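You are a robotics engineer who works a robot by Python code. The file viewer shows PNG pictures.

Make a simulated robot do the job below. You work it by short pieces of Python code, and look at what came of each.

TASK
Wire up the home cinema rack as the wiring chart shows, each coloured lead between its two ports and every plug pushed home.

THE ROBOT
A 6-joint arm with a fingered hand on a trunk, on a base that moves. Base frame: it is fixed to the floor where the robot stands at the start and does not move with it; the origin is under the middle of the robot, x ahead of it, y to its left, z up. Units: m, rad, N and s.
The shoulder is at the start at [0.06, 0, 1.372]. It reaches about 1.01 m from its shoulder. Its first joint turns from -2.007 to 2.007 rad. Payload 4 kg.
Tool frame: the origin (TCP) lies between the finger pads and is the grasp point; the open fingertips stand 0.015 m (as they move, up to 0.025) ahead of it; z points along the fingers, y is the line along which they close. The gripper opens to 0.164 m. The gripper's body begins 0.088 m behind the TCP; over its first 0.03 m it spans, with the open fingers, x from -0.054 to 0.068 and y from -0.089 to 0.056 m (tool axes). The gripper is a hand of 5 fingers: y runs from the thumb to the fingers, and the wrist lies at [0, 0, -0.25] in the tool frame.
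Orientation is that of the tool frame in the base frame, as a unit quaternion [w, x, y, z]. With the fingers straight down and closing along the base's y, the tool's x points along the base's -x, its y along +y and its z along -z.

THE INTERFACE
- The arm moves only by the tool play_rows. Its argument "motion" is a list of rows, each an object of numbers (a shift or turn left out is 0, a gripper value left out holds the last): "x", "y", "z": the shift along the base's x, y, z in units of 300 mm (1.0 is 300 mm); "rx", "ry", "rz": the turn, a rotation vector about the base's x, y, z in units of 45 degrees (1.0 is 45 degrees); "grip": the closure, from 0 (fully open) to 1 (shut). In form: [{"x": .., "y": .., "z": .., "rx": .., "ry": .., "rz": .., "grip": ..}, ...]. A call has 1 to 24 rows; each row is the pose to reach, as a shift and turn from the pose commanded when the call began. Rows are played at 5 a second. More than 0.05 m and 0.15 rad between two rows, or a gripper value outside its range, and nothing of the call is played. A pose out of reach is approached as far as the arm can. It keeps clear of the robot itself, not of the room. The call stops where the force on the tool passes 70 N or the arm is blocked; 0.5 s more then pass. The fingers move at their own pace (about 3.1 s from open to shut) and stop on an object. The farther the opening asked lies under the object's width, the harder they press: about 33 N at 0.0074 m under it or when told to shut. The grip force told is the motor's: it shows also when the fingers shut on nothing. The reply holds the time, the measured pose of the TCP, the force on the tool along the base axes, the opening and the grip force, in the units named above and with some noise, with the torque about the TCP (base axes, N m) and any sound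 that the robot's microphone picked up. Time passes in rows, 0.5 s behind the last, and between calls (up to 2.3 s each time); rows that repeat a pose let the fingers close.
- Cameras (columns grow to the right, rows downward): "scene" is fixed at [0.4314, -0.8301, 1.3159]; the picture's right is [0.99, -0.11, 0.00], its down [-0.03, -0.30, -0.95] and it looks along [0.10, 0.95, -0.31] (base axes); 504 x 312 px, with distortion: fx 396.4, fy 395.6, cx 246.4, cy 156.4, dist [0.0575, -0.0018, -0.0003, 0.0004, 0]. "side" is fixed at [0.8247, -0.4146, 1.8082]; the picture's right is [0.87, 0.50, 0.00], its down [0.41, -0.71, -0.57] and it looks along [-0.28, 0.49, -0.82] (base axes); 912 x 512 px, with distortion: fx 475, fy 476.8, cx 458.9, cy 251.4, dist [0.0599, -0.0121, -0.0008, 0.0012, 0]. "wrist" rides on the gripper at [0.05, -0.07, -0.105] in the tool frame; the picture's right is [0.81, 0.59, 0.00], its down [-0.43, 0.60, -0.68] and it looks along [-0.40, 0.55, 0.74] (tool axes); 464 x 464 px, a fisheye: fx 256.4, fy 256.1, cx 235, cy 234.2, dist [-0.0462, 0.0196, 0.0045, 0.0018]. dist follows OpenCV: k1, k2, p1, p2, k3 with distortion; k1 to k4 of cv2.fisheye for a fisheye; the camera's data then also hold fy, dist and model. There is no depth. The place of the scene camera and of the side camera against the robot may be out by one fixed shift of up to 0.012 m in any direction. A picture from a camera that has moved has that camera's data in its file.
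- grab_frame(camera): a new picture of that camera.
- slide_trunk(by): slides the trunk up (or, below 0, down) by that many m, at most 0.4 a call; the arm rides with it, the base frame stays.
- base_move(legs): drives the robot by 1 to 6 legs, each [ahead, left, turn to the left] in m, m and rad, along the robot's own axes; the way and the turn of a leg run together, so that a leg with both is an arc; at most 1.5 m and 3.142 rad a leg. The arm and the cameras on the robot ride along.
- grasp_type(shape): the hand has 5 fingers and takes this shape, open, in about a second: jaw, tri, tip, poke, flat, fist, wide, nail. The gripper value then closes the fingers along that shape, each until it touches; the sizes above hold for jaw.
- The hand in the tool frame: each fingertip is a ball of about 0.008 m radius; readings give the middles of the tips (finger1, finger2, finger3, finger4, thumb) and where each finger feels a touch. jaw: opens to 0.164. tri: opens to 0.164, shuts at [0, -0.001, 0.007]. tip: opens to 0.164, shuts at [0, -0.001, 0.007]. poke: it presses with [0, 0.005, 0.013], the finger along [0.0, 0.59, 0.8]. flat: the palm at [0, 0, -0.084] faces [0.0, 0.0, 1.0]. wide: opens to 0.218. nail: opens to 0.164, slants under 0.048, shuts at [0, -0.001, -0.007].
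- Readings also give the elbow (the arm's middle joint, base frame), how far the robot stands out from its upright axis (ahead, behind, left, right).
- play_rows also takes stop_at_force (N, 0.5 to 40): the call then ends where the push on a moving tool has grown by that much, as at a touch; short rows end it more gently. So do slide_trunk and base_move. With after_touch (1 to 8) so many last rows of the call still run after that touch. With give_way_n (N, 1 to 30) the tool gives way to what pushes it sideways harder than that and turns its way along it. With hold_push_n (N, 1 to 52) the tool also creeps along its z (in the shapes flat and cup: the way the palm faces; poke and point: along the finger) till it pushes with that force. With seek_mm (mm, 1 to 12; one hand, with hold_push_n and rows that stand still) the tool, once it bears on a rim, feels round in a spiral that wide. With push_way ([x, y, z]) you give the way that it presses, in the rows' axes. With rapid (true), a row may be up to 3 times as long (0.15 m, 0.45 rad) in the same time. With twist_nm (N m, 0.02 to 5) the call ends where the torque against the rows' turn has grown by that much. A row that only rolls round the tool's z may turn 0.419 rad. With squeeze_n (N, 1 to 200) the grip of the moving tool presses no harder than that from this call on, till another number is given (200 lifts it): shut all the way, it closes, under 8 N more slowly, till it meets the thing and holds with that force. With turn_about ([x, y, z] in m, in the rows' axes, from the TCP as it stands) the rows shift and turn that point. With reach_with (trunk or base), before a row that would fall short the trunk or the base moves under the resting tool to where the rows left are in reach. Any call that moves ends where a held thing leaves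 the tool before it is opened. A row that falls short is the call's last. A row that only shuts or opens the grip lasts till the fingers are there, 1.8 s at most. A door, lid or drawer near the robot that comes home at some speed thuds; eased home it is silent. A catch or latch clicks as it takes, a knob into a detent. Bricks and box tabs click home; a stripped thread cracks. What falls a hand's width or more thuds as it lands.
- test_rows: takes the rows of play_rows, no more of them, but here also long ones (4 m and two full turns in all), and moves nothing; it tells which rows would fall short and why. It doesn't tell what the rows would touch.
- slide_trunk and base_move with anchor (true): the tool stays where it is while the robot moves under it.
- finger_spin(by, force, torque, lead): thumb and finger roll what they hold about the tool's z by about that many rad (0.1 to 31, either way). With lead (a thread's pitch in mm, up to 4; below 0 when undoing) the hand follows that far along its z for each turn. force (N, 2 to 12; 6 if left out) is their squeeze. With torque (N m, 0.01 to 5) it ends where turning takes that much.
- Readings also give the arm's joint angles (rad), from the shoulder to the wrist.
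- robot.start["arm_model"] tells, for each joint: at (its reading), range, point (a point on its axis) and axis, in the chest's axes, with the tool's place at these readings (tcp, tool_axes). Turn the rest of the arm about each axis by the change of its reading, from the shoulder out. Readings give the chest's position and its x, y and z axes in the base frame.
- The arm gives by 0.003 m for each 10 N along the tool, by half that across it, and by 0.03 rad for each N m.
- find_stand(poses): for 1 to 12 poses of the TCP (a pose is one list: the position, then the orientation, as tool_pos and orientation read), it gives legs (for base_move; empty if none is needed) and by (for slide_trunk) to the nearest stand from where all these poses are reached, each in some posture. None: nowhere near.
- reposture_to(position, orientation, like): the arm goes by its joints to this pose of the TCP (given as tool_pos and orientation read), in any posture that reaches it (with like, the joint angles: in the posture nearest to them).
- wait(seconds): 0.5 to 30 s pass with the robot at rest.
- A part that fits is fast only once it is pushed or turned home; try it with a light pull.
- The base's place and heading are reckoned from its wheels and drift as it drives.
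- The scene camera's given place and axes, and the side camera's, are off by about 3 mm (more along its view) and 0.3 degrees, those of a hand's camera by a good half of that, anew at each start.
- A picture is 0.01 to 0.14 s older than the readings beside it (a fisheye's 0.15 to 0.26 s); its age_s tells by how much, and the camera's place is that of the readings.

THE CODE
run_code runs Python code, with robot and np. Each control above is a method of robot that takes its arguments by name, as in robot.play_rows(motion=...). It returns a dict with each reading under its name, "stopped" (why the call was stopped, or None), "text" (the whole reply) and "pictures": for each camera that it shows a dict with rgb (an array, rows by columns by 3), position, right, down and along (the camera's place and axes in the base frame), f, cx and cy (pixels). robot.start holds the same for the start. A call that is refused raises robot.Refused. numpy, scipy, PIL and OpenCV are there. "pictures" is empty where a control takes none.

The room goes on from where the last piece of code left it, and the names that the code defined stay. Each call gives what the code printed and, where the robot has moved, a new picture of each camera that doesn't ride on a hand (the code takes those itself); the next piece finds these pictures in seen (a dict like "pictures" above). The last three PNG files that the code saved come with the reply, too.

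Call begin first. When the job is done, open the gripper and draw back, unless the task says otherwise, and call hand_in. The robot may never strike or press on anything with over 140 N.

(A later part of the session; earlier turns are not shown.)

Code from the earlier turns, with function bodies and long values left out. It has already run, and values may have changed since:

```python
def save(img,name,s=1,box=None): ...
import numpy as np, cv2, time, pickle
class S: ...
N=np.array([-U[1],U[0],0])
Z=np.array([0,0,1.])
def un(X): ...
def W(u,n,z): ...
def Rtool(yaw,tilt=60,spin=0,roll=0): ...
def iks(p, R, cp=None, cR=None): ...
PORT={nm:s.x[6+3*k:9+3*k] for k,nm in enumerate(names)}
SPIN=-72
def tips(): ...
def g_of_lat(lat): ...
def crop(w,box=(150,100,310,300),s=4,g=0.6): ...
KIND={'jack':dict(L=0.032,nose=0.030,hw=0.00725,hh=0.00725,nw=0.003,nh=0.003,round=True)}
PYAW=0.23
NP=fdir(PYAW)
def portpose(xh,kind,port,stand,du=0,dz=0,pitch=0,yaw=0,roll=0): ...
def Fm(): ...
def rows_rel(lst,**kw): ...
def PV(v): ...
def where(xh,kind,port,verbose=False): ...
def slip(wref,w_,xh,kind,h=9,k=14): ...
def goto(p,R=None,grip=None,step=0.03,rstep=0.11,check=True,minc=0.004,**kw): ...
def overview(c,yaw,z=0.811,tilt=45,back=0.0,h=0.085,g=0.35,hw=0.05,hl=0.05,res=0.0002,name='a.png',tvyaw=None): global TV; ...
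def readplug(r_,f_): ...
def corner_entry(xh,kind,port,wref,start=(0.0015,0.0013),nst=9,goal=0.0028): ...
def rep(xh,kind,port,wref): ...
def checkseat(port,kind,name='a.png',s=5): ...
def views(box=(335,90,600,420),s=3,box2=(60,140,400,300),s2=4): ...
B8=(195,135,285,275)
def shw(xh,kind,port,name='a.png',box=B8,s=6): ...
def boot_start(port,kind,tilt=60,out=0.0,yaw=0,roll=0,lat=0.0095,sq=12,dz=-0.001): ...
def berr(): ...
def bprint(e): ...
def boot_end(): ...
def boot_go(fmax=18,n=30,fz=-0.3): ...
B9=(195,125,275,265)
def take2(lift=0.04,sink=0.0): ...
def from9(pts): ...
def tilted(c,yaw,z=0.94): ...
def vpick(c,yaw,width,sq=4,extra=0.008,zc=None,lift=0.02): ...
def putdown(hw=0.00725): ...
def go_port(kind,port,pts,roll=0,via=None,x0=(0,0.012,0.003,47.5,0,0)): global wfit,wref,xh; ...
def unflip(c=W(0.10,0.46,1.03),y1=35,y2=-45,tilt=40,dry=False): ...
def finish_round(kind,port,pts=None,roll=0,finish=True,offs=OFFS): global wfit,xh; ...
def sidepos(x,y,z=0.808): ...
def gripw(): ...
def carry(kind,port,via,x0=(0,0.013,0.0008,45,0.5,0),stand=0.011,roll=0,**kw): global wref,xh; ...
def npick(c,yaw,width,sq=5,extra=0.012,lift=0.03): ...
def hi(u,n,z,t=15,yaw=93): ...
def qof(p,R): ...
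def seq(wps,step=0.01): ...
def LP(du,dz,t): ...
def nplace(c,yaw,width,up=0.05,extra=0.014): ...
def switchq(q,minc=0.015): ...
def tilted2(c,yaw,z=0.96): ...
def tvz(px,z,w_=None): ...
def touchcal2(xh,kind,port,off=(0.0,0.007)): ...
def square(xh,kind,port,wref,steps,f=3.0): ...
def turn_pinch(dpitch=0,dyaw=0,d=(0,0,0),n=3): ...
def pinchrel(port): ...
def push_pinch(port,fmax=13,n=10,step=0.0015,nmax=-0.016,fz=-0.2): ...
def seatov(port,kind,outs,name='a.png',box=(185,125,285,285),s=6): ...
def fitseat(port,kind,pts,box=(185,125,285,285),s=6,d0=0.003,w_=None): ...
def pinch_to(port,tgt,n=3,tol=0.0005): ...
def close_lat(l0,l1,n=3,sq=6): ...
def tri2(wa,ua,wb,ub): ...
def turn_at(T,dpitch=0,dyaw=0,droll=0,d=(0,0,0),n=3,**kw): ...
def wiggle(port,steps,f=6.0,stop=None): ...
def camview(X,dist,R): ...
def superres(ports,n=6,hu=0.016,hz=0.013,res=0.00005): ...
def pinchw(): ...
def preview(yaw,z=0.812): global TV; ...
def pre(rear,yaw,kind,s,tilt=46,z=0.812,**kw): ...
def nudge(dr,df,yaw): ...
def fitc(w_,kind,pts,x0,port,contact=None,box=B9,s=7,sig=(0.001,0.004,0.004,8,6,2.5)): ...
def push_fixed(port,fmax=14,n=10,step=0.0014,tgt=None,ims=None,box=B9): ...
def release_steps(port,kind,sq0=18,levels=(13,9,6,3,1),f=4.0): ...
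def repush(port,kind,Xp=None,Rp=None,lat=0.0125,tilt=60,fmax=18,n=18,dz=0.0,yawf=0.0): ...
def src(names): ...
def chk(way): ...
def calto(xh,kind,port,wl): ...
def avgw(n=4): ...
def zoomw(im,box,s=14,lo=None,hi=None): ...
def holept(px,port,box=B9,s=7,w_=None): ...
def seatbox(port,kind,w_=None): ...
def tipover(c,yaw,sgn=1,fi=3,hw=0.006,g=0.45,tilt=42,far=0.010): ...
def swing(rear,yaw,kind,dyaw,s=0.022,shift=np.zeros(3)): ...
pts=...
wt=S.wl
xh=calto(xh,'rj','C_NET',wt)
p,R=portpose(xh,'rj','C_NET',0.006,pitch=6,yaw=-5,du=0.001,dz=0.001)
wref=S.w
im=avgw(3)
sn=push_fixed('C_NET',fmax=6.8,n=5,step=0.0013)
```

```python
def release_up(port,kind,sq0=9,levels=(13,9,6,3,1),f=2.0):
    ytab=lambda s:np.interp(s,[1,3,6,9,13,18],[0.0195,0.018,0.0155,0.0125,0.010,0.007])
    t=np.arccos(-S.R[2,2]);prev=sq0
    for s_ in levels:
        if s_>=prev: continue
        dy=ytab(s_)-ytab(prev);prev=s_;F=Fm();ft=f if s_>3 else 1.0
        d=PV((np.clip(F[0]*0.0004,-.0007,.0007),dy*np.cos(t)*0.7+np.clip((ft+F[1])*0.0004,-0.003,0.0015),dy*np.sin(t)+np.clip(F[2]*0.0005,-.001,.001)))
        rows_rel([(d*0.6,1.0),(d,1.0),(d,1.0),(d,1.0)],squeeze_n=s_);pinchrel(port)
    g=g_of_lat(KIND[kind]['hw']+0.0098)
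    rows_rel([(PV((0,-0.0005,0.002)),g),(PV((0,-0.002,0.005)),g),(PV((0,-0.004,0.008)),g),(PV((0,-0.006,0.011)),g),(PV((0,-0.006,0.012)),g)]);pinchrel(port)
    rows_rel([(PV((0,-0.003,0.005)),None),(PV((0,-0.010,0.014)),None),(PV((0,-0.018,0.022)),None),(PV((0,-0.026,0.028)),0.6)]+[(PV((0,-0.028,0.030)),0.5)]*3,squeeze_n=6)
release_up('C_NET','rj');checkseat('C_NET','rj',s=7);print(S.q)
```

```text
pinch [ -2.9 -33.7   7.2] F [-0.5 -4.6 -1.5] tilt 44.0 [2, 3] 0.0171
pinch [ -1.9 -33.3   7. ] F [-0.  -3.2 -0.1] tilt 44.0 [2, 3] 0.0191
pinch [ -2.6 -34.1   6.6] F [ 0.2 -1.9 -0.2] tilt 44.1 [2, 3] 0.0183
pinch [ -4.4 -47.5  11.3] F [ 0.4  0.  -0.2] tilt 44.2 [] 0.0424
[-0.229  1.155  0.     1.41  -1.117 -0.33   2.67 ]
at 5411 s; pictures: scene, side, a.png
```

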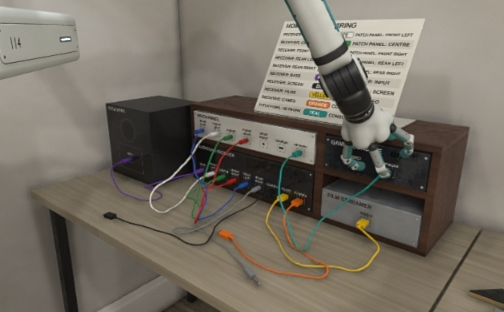

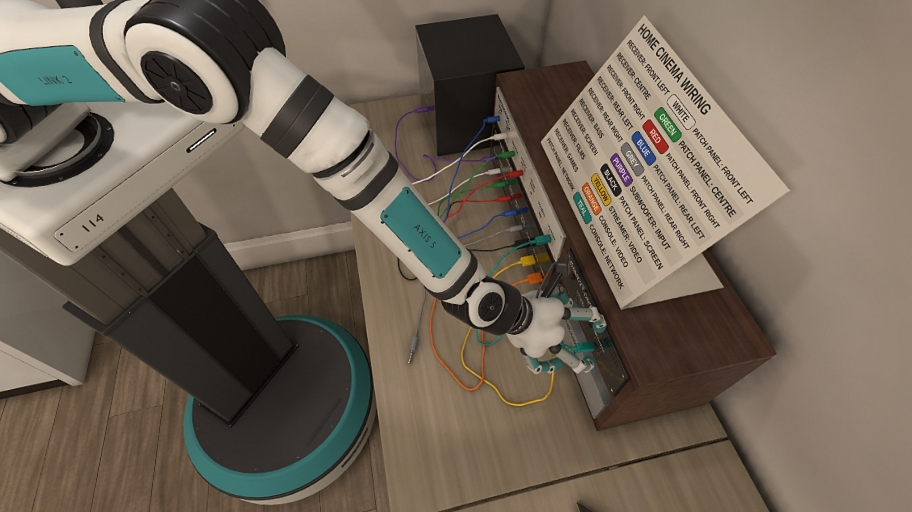

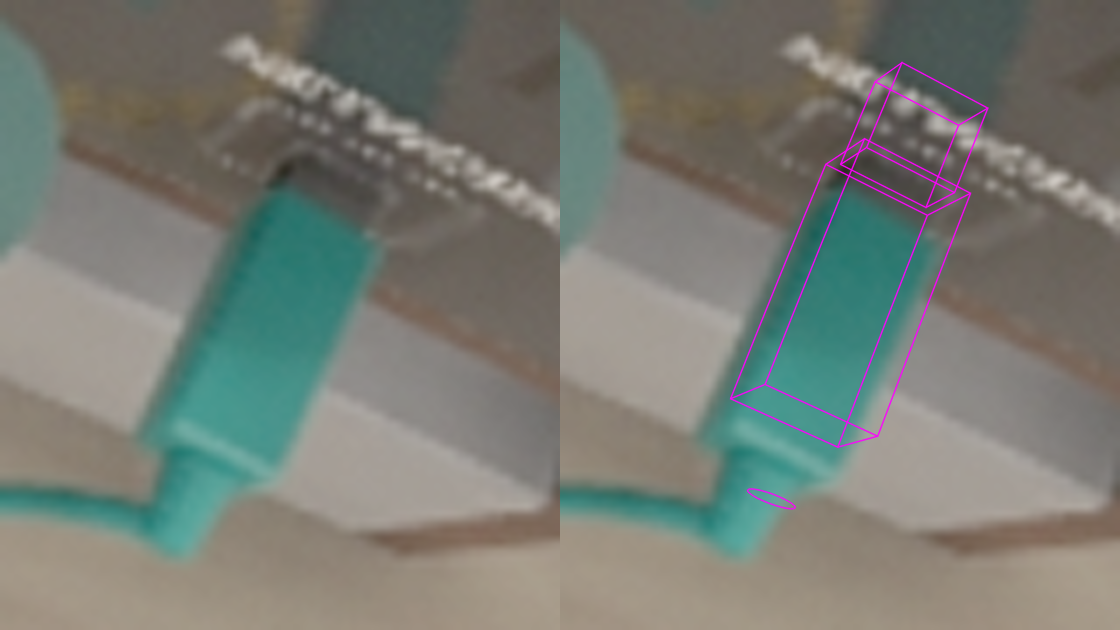

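```python
print([np.round(q,2) for q in iks(PORT['C_NET']-NP*0.03,Rtool(PYAW-3,60,SPIN))[:2]])
boot_start('C_NET','rj',out=0.006,dz=0.001,yaw=-3);bprint(berr());wb0=S.w;print(S.q)
sn=boot_go();print('snap',sn);save(np.hstack([crop(x_,B8,5,0.55) for x_ in (S.w0,wb0,S.w)]),'b.png');tips()
```

```text
[array([-0.21,  1.45,  0.  ,  1.18,  2.36,  0.63, -0.84]), array([-0.21,  1.45,  0.  ,  1.18, -0.78, -0.63,  2.3 ])]
[ -1.8 -13.8   2.3] [-0.4 -3.2 -0.1]
[-0.187  1.372  0.     1.311 -0.763 -0.677  2.246]
[ -1.8 -13.4   2.6] [-0.5 -5.9  0.2]
[ -1.7 -12.3   1.7] [-0.6 -9.5  1.1]
[ -1.5 -11.6   1.6] [ -1.2 -11.7   0.6]
[-1.6 -9.4  2.4] [  0.5 -10.2  -0.2]
SOUND heard snap
[-2.9 -7.7  2.5] [  0.6 -10.9   0.1]
[-2.1 -7.3  2.1] [  0.2 -14.9   0.4]
snap True
 t 5429.8 tips [[2, -8, 11], [9, 0, 10], [5, 9, 6], [-7, 11, 6], [-7, -3, 9]] op 0.0 gf 5.2 touch [None, None, [4, 8, 10], [-5, 9, 10], None]
at 5430 s; pictures: scene, side, b.png
```

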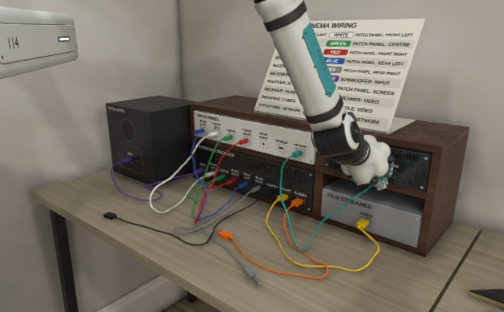

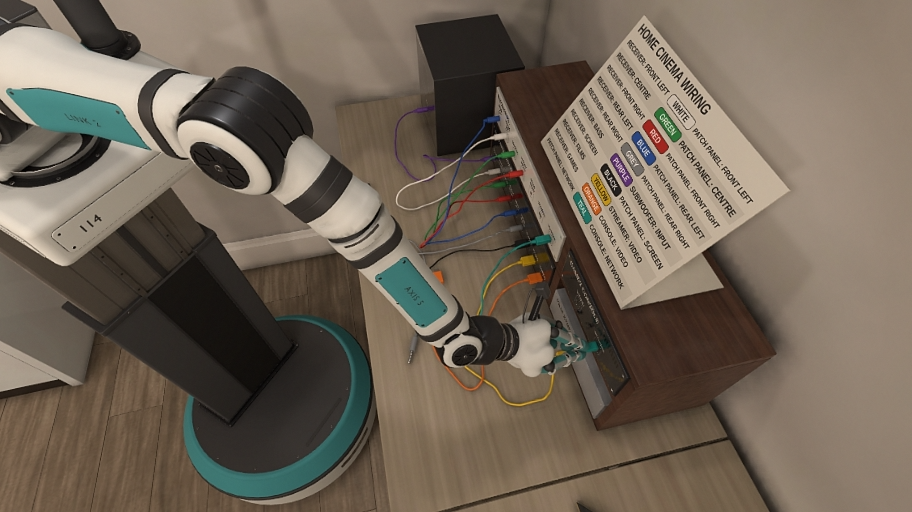

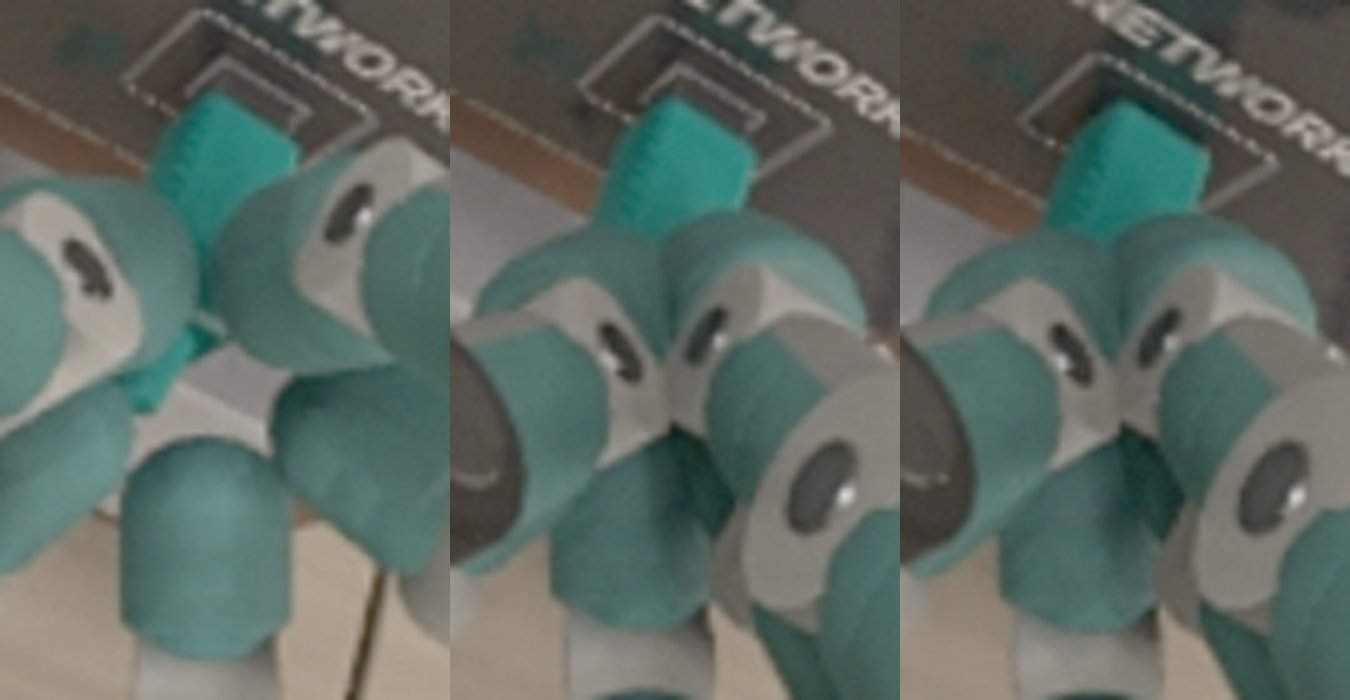

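```python
rows_rel([(PV((0,0.001,0)),None)]*2);bprint(berr())
boot_end();checkseat('C_NET','rj',name='a.png',s=6)
goto(S.p-N*0.07+Z*0.01);goto(W(0.42,0.33,1.0),Rtool(30,45,SPIN));views(box=(335,150,620,440))
```

```text
[-1.7 -7.1  2. ] [  0.5 -16.6   0.7]
 t 5430.8 tips [[2, -8, 11], [9, 1, 11], [5, 9, 6], [-7, 11, 6], [-7, -3, 9]] op 0.0 gf 4.9 touch [None, None, [4, 7, 11], [-5, 9, 10], None]
at 5441 s; pictures: scene, side, a.png, b.png, c.png
```

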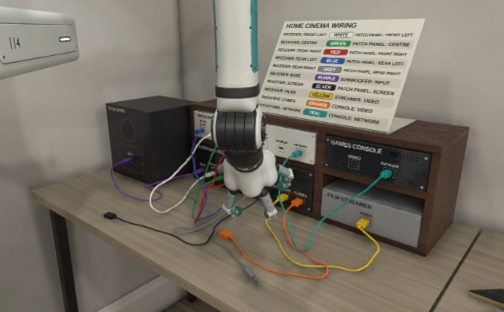

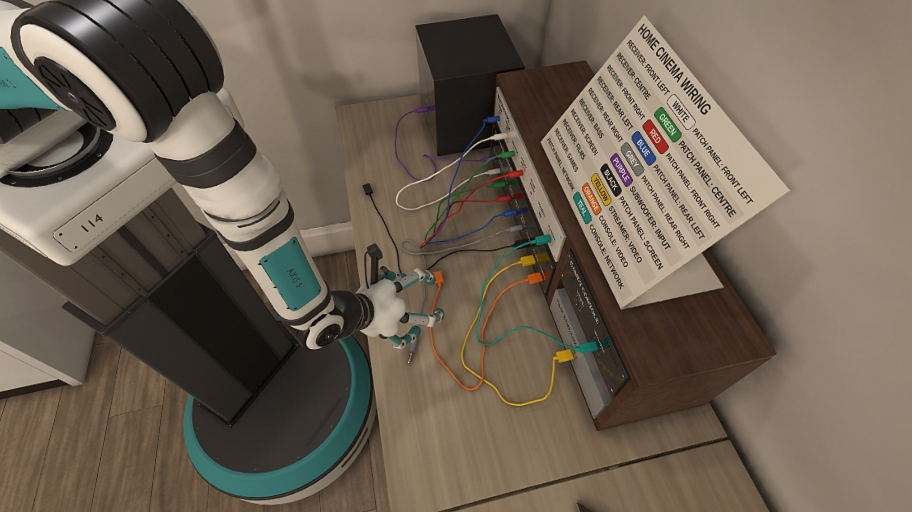

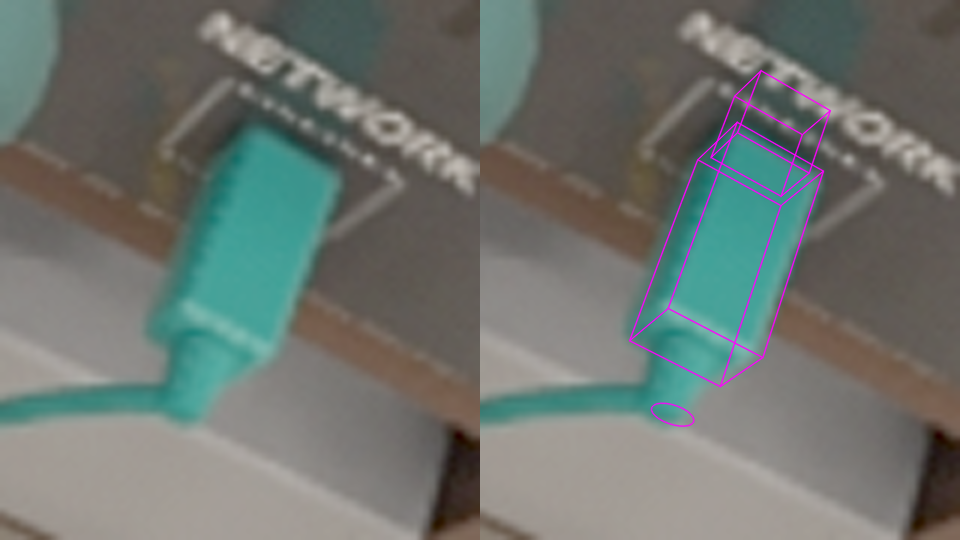

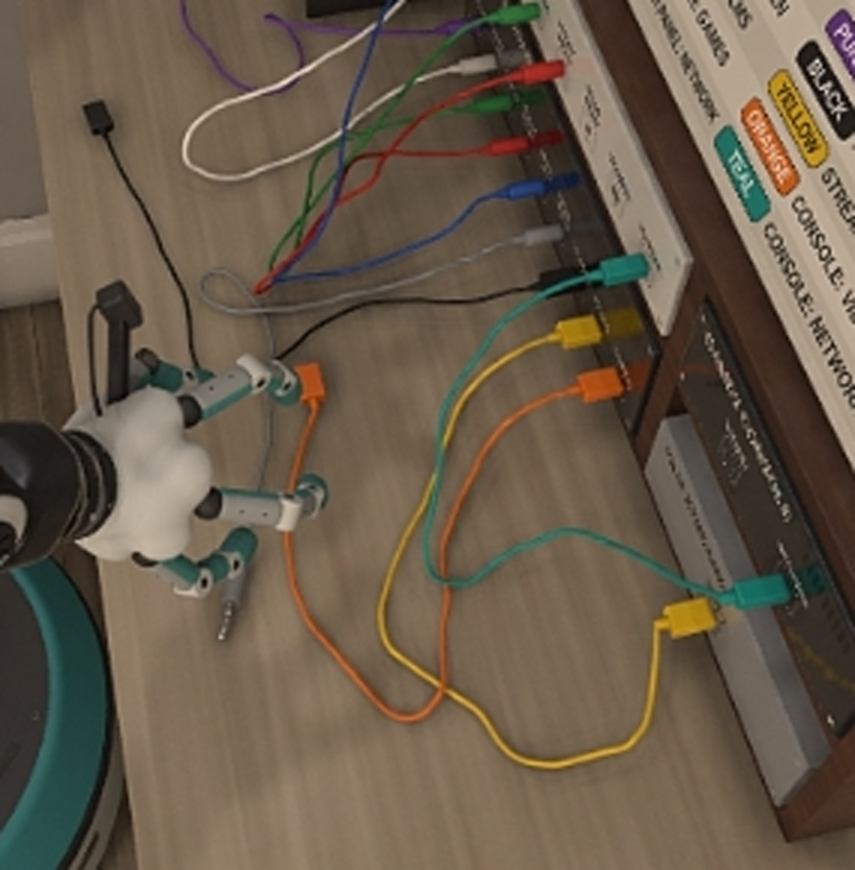

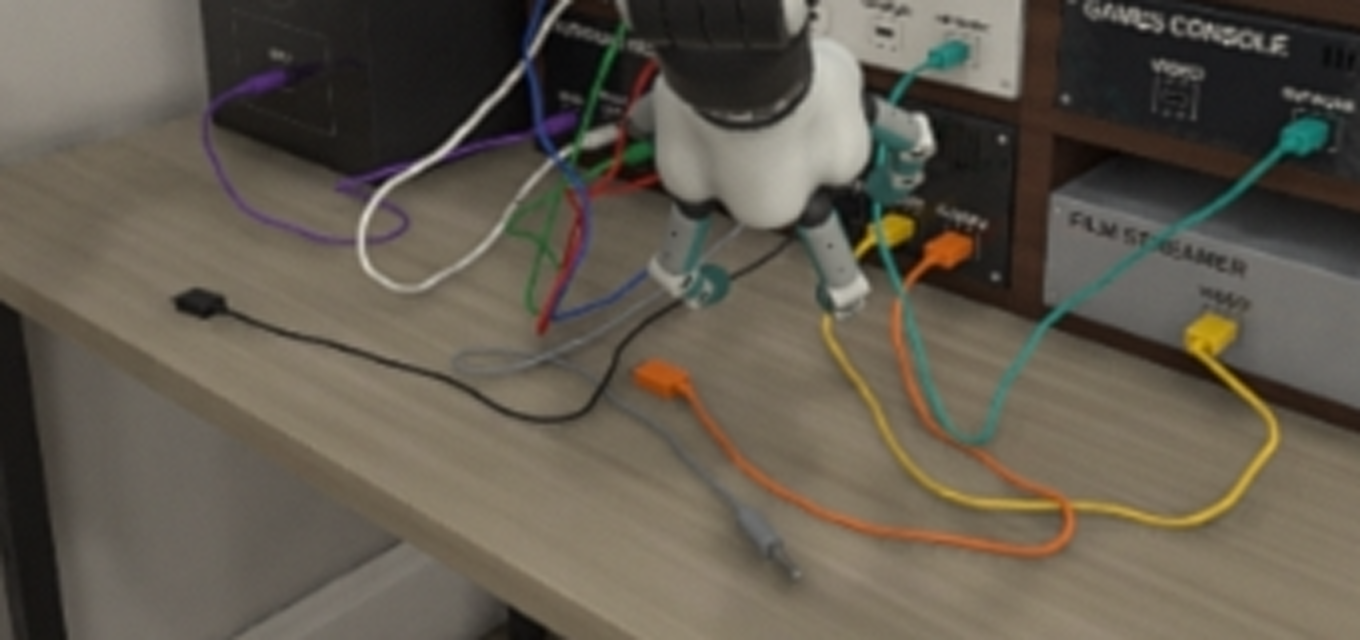

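```python
co=sidepos(438,278,0.811);print(un(co))
goto(W(0.36,0.36,0.95),Rtool(70,45,SPIN))
w6=overview(co,88,z=0.812,hw=0.05,hl=0.05,res=0.00012);print(S.q)
```

```text
[0.2609 0.4085 0.811 ]
[-0.398  1.527  0.     1.216 -2.183 -0.965  2.337]
at 5445 s; pictures: scene, side, a.png
```

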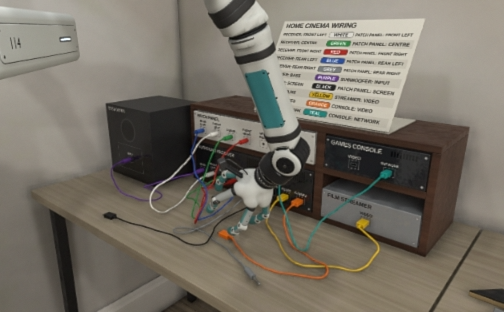

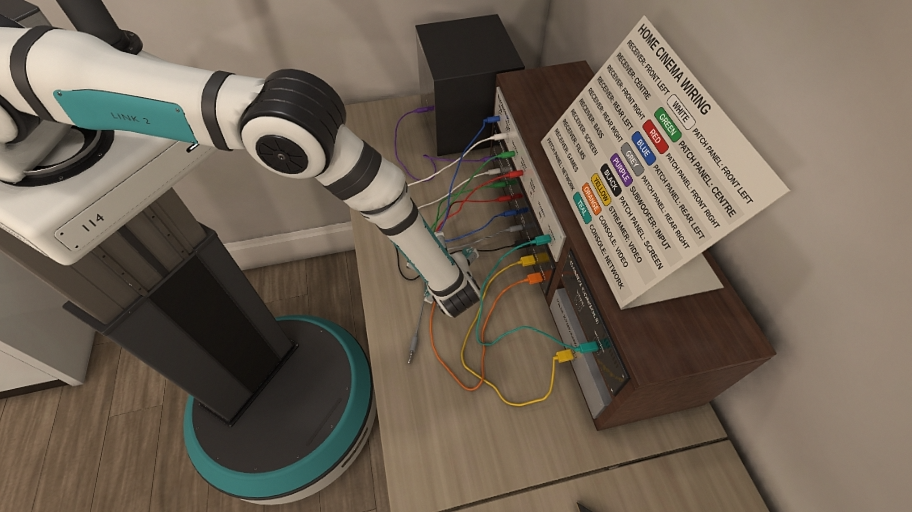

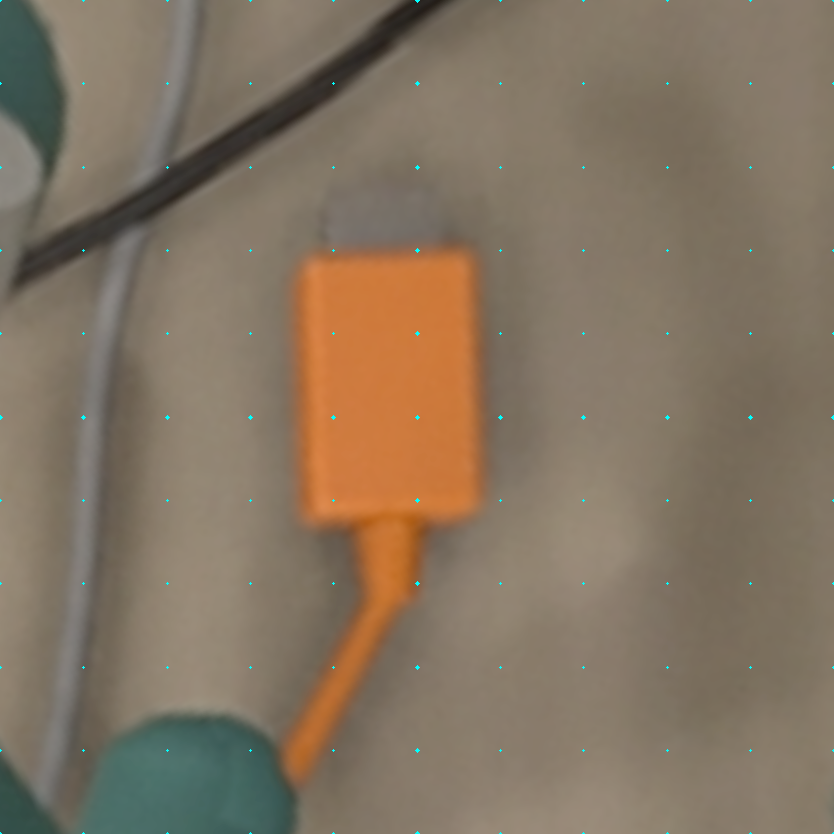

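```python
ro,yo=readplug((397,517),(391,252))
pre(ro,yo,'hdmi',0.004,z=0.812)
```

```text
rear [0.2728 0.4057 0.812 ] yaw 89.3 len 31.8
clr 0.1626 margin 0.43
touch err [ 1.9  0.4 -0.5] True
pinch z 0.8089459752657572
at 5455 s; pictures: scene, side, a.png
```

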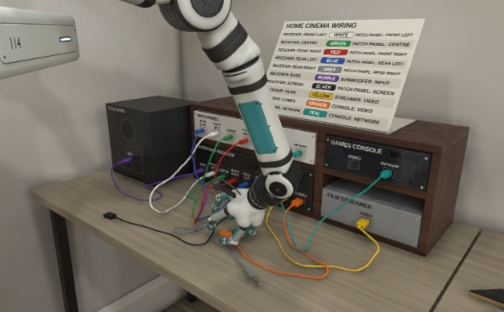

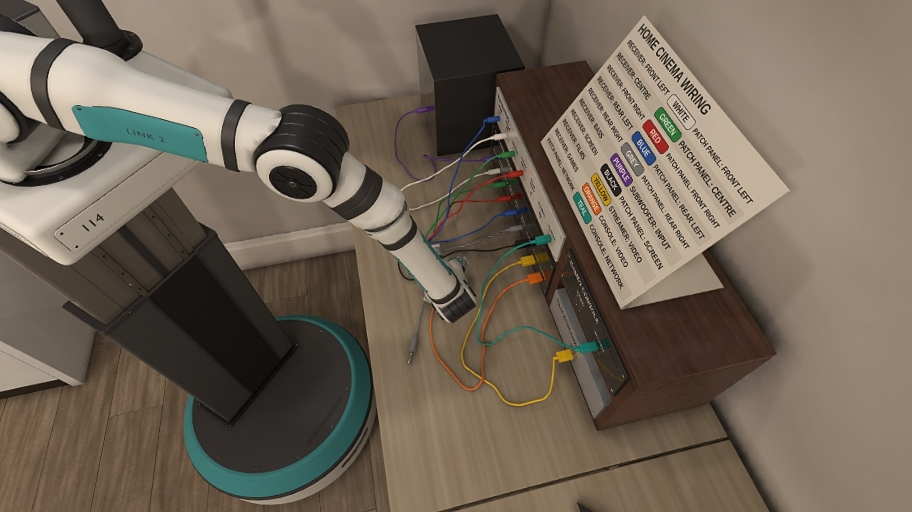

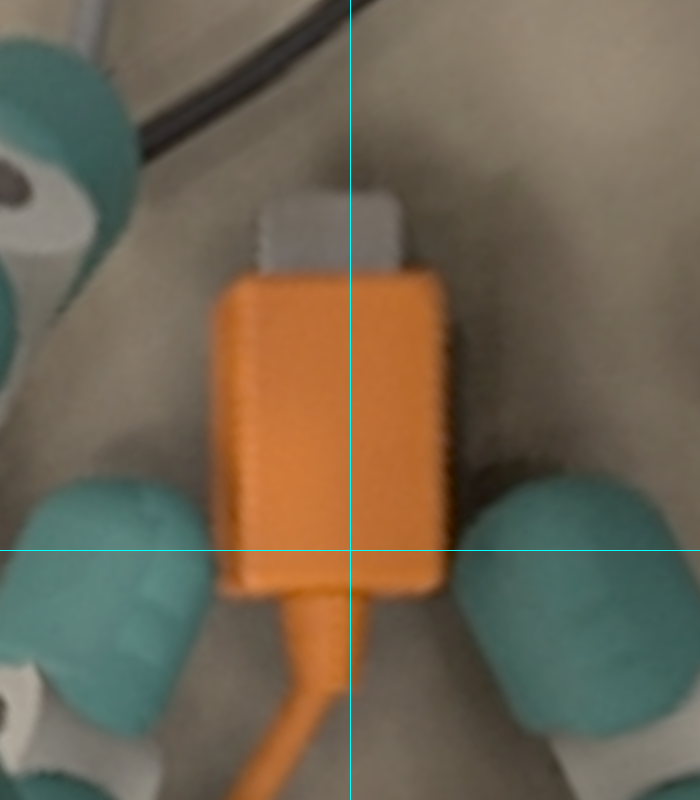

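```python
nudge(-0.0005,-0.001,yo);take2();print(gripw())
carry('hdmi','C_VID',[(0.30,0.39,0.91,82),(0.42,0.38,0.99,45),(0.485,0.45,1.01,5)],x0=(0,0.015,0,46.5,0,0),stand=0.022,yaw=-3);print(S.q)
```

```text
t 5460.6 tips [[-1, -28, 7], [27, -9, 6], [17, 25, 8], [-18, 25, 8], [-27, -9, 7]] op 0.0387 gf 0.2 touch [None, None, [11, 23, 10], [-11, 24, 9], None]
[-0.5  0.3  0.9]
 t 5467.5 tips [[1, -18, 3], [16, -5, 3], [17, 15, 5], [-15, 16, 4], [-19, -6, 4]] op 0.0359 gf 6.3 touch [None, None, [11, 15, 6], [-10, 15, 4], None]
[-0.2 -0.2  0.4]
 t 5476.8 tips [[0, -14, 2], [12, -3, 2], [16, 12, 4], [-16, 14, 4], [-17, -6, 2]] op 0.0354 gf 9.3 touch [None, None, [10, 12, 5], [-10, 13, 4], None]
0.03164269267935332
loc n=10 d(unz)mm [0.  0.  0.6] sd [0.2 0.2 0.2] rot [ 0.   -0.03 -0.  ] med px 0.21
[  3.  -22.    0.3]
 t 5489.6 tips [[0, -14, 2], [12, -3, 2], [16, 12, 2], [-15, 14, 3], [-17, -6, 2]] op 0.0354 gf 9.1 touch [None, None, [9, 11, 5], [-11, 11, 5], None]
[-0.353  1.241  0.     1.449 -0.67  -0.414  2.264]
at 5490 s; pictures: scene, side, a.png, b.png
```

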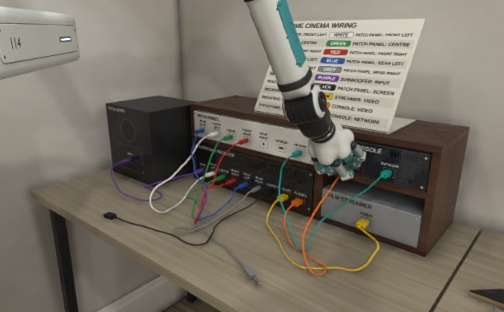

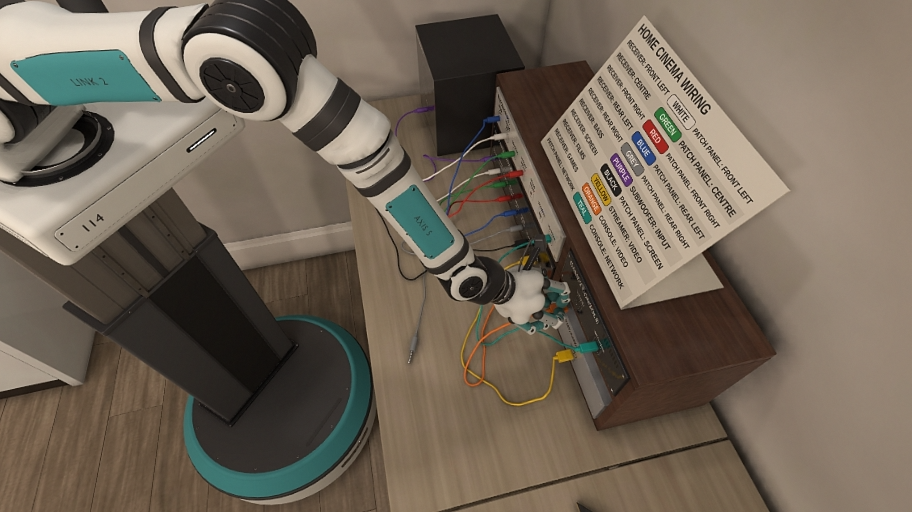

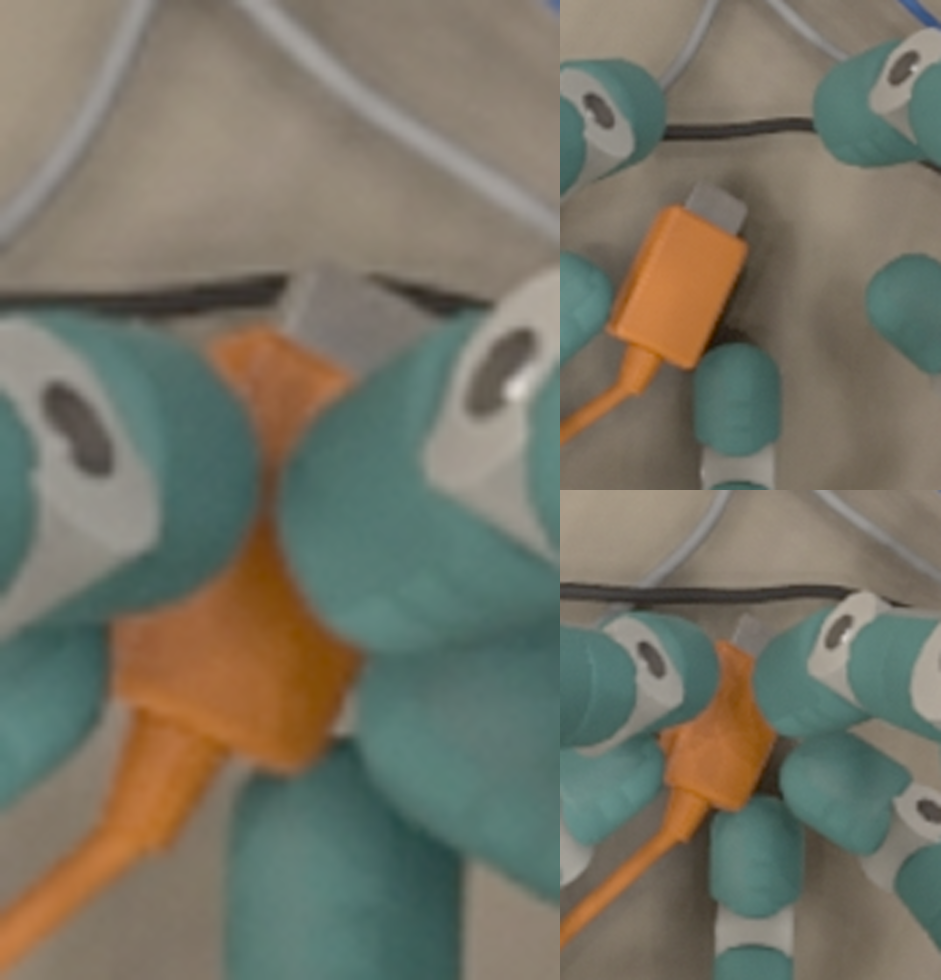

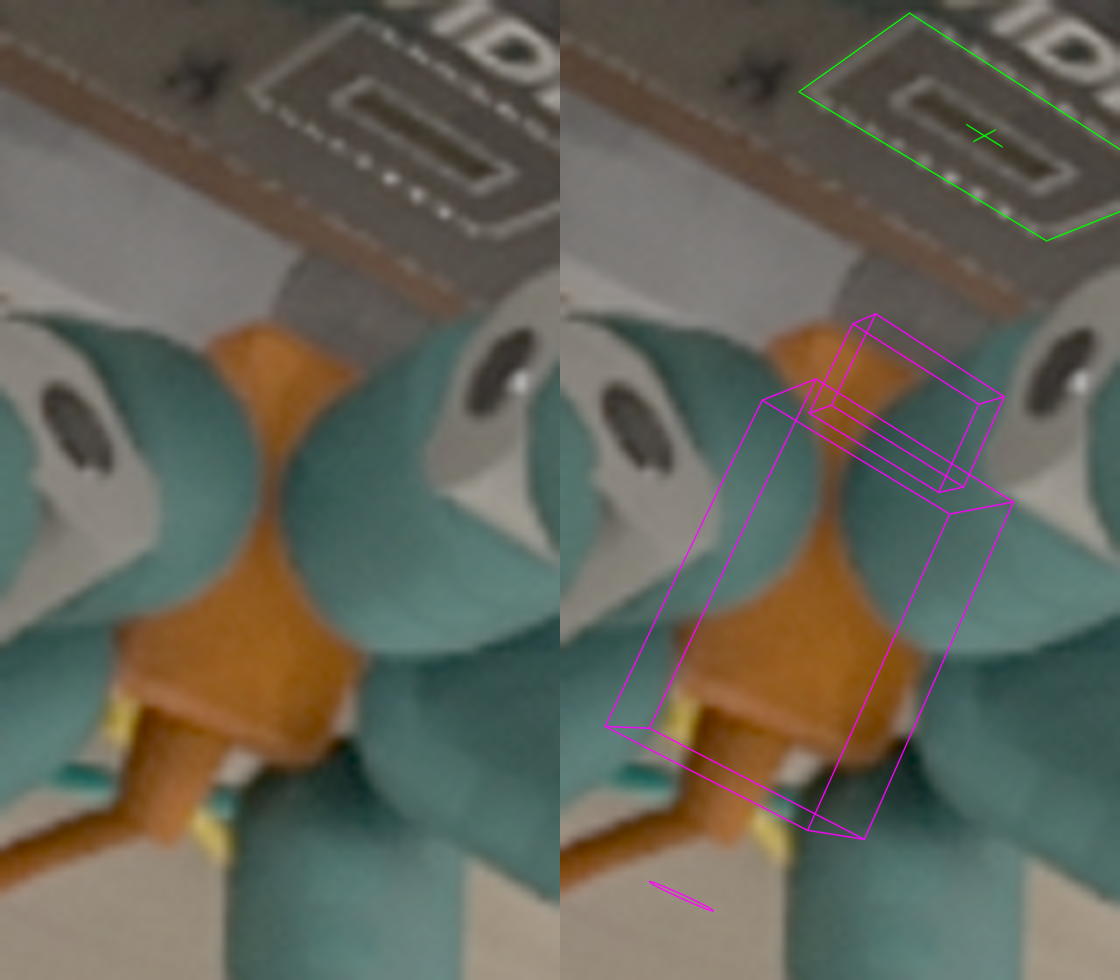

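```python
pts=dict(nTL=(311,245,0.8),nfront=(425,318,0.8),bTL=(268,320),bBL=(205,350,0.8),sh=(355,372),rtop=(130,684),rtop_=(290,752),boot=(147,830,1.0))
xh=fitc(S.wl,'hdmi',pts,(0,0.013,0.005,45,1,0),'C_VID',sig=(0.001,0.002,0.002,6,4,3));wf=S.wl
x2=touchcal2(xh,'hdmi','C_VID',off=(0.0,0.007));wt=S.wl
print(slip(wf,wt,xh,'hdmi'));shw(xh,'hdmi','C_VID','b.png',box=B9,s=7);tips()
```

```text
fit [ 0.2 12.1  4.8] [45.2  3.5  2. ] sd [0.5 0.7 1.1 1.4 0.8 2. ] res [ 1.1  1.3  0.2 -1.3  0.1  0.3 -1.7 -0.3  1.  -0.5  0.6  0.8] tip [  1.1 -16.5  -0.1]
servo 1 [ 0.5 -6.1  6.6]
touch [ 0.3 -0.7  7.8] [ 0.4 -0.8 -0.5] True
cal [ 0.6 12.6  6.1]
slip -0.1 mm (side 0.1 px, ncc 0.90)
 t 5500.8 tips [[0, -14, 2], [12, -3, 2], [16, 12, 2], [-15, 14, 3], [-17, -6, 2]] op 0.0354 gf 9.0 touch [None, None, [10, 11, 5], [-10, 12, 4], None]
at 5501 s; pictures: scene, side, b.png
```

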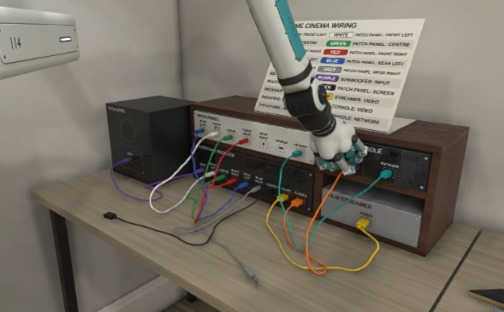

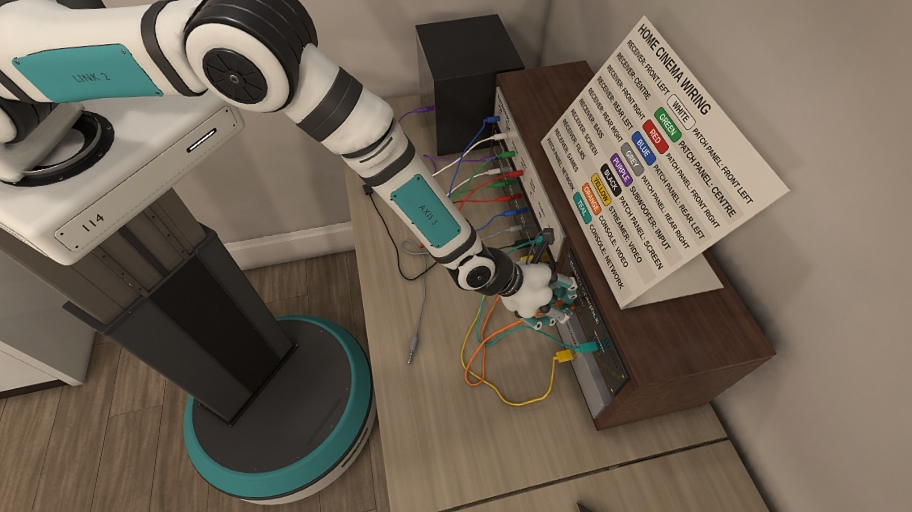

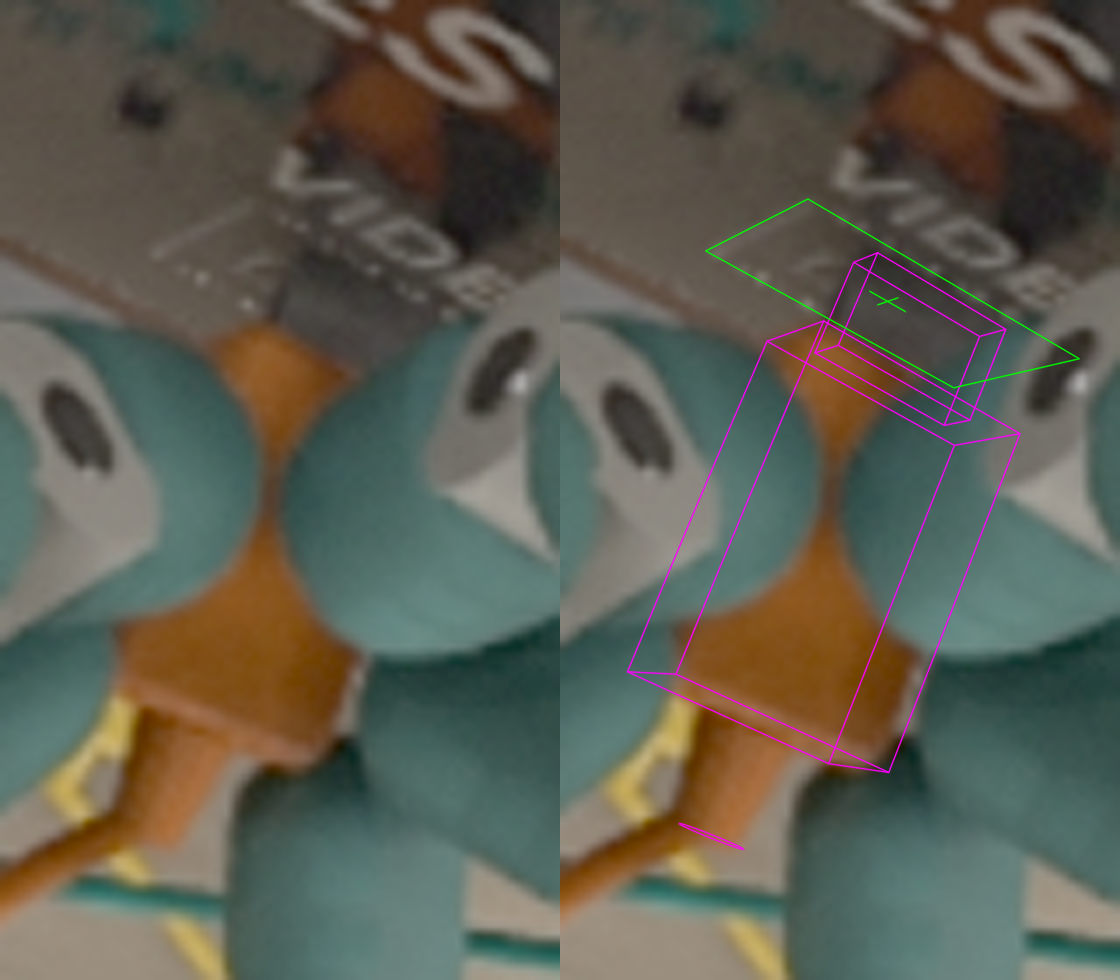

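```python
xh=x2.copy();xh[3]=44.5;xh[5]=0.8;xh=fitc(wt,'hdmi',pts,xh,'C_VID',contact=-0.0002,sig=(0.001,0.002,0.002,2,2,1));xh=calto(xh,'hdmi','C_VID',wt)
p,R=portpose(xh,'hdmi','C_VID',0.006,pitch=4,yaw=-4,du=0.001,dz=0.001);goto(p,R,step=0.004,rstep=0.03)
print(np.round(where(xh,'hdmi','C_VID')*1000,1));shw(xh,'hdmi','C_VID','c.png',box=B9,s=7);wref=S.w;wl0=S.wl
print(corner_entry(xh,'hdmi','C_VID',wref,nst=6,start=(0.0012,0.0016)));shw(xh,'hdmi','C_VID','b.png',box=B9,s=7)
im=avgw(3);save(zoomw(im,(218,142,273,192),16),'a.png')
```

```text
fit [ 0.5 12.7  5.8] [44.4  3.6  1.2] sd [0.4 0.5 0.7 1.1 0.7 0.9] res [ 1.2  1.3  0.4 -1.6  0.3  0.7 -1.7 -0.3  1.1 -0.2  0.6  0.4 -0.5] tip [ 0.6 -0.4  7.3]
cal [ 0.6 12.8  6.1] [ 0.7 -0.3  7. ]
[ 2.1 -6.   1.4]
servo 1 [ 1.3 -3.6  1. ]
[ 2.1 -2.6  0.9] [ 0.  -0.6  0.4] slip 3.1 mm (side -17.3 px, ncc 0.48) 0.0316
[ 2.1 -2.1  0.8] [-0.1 -3.4 -0.1] slip 3.1 mm (side -17.3 px, ncc 0.46) 0.0318
[ 1.8 -2.1  0.1] [ 0.7 -3.9  0. ] slip 3.0 mm (side -17.2 px, ncc 0.48) 0.0318
[ 1.3 -2.2 -0.2] [ 0.5 -2.5  0.1] slip 3.0 mm (side -17.2 px, ncc 0.49) 0.0318
[ 0.5 -2.2 -0.8] [ 0.6 -2.5  0.5] slip 3.0 mm (side -17.2 px, ncc 0.51) 0.0318
[-0.9 -2.2 -1.9] [ 0.6 -2.7  0.2] slip 3.0 mm (side -17.2 px, ncc 0.49) 0.0318
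False
at 5523 s; pictures: scene, side, c.png, b.png, a.png
```

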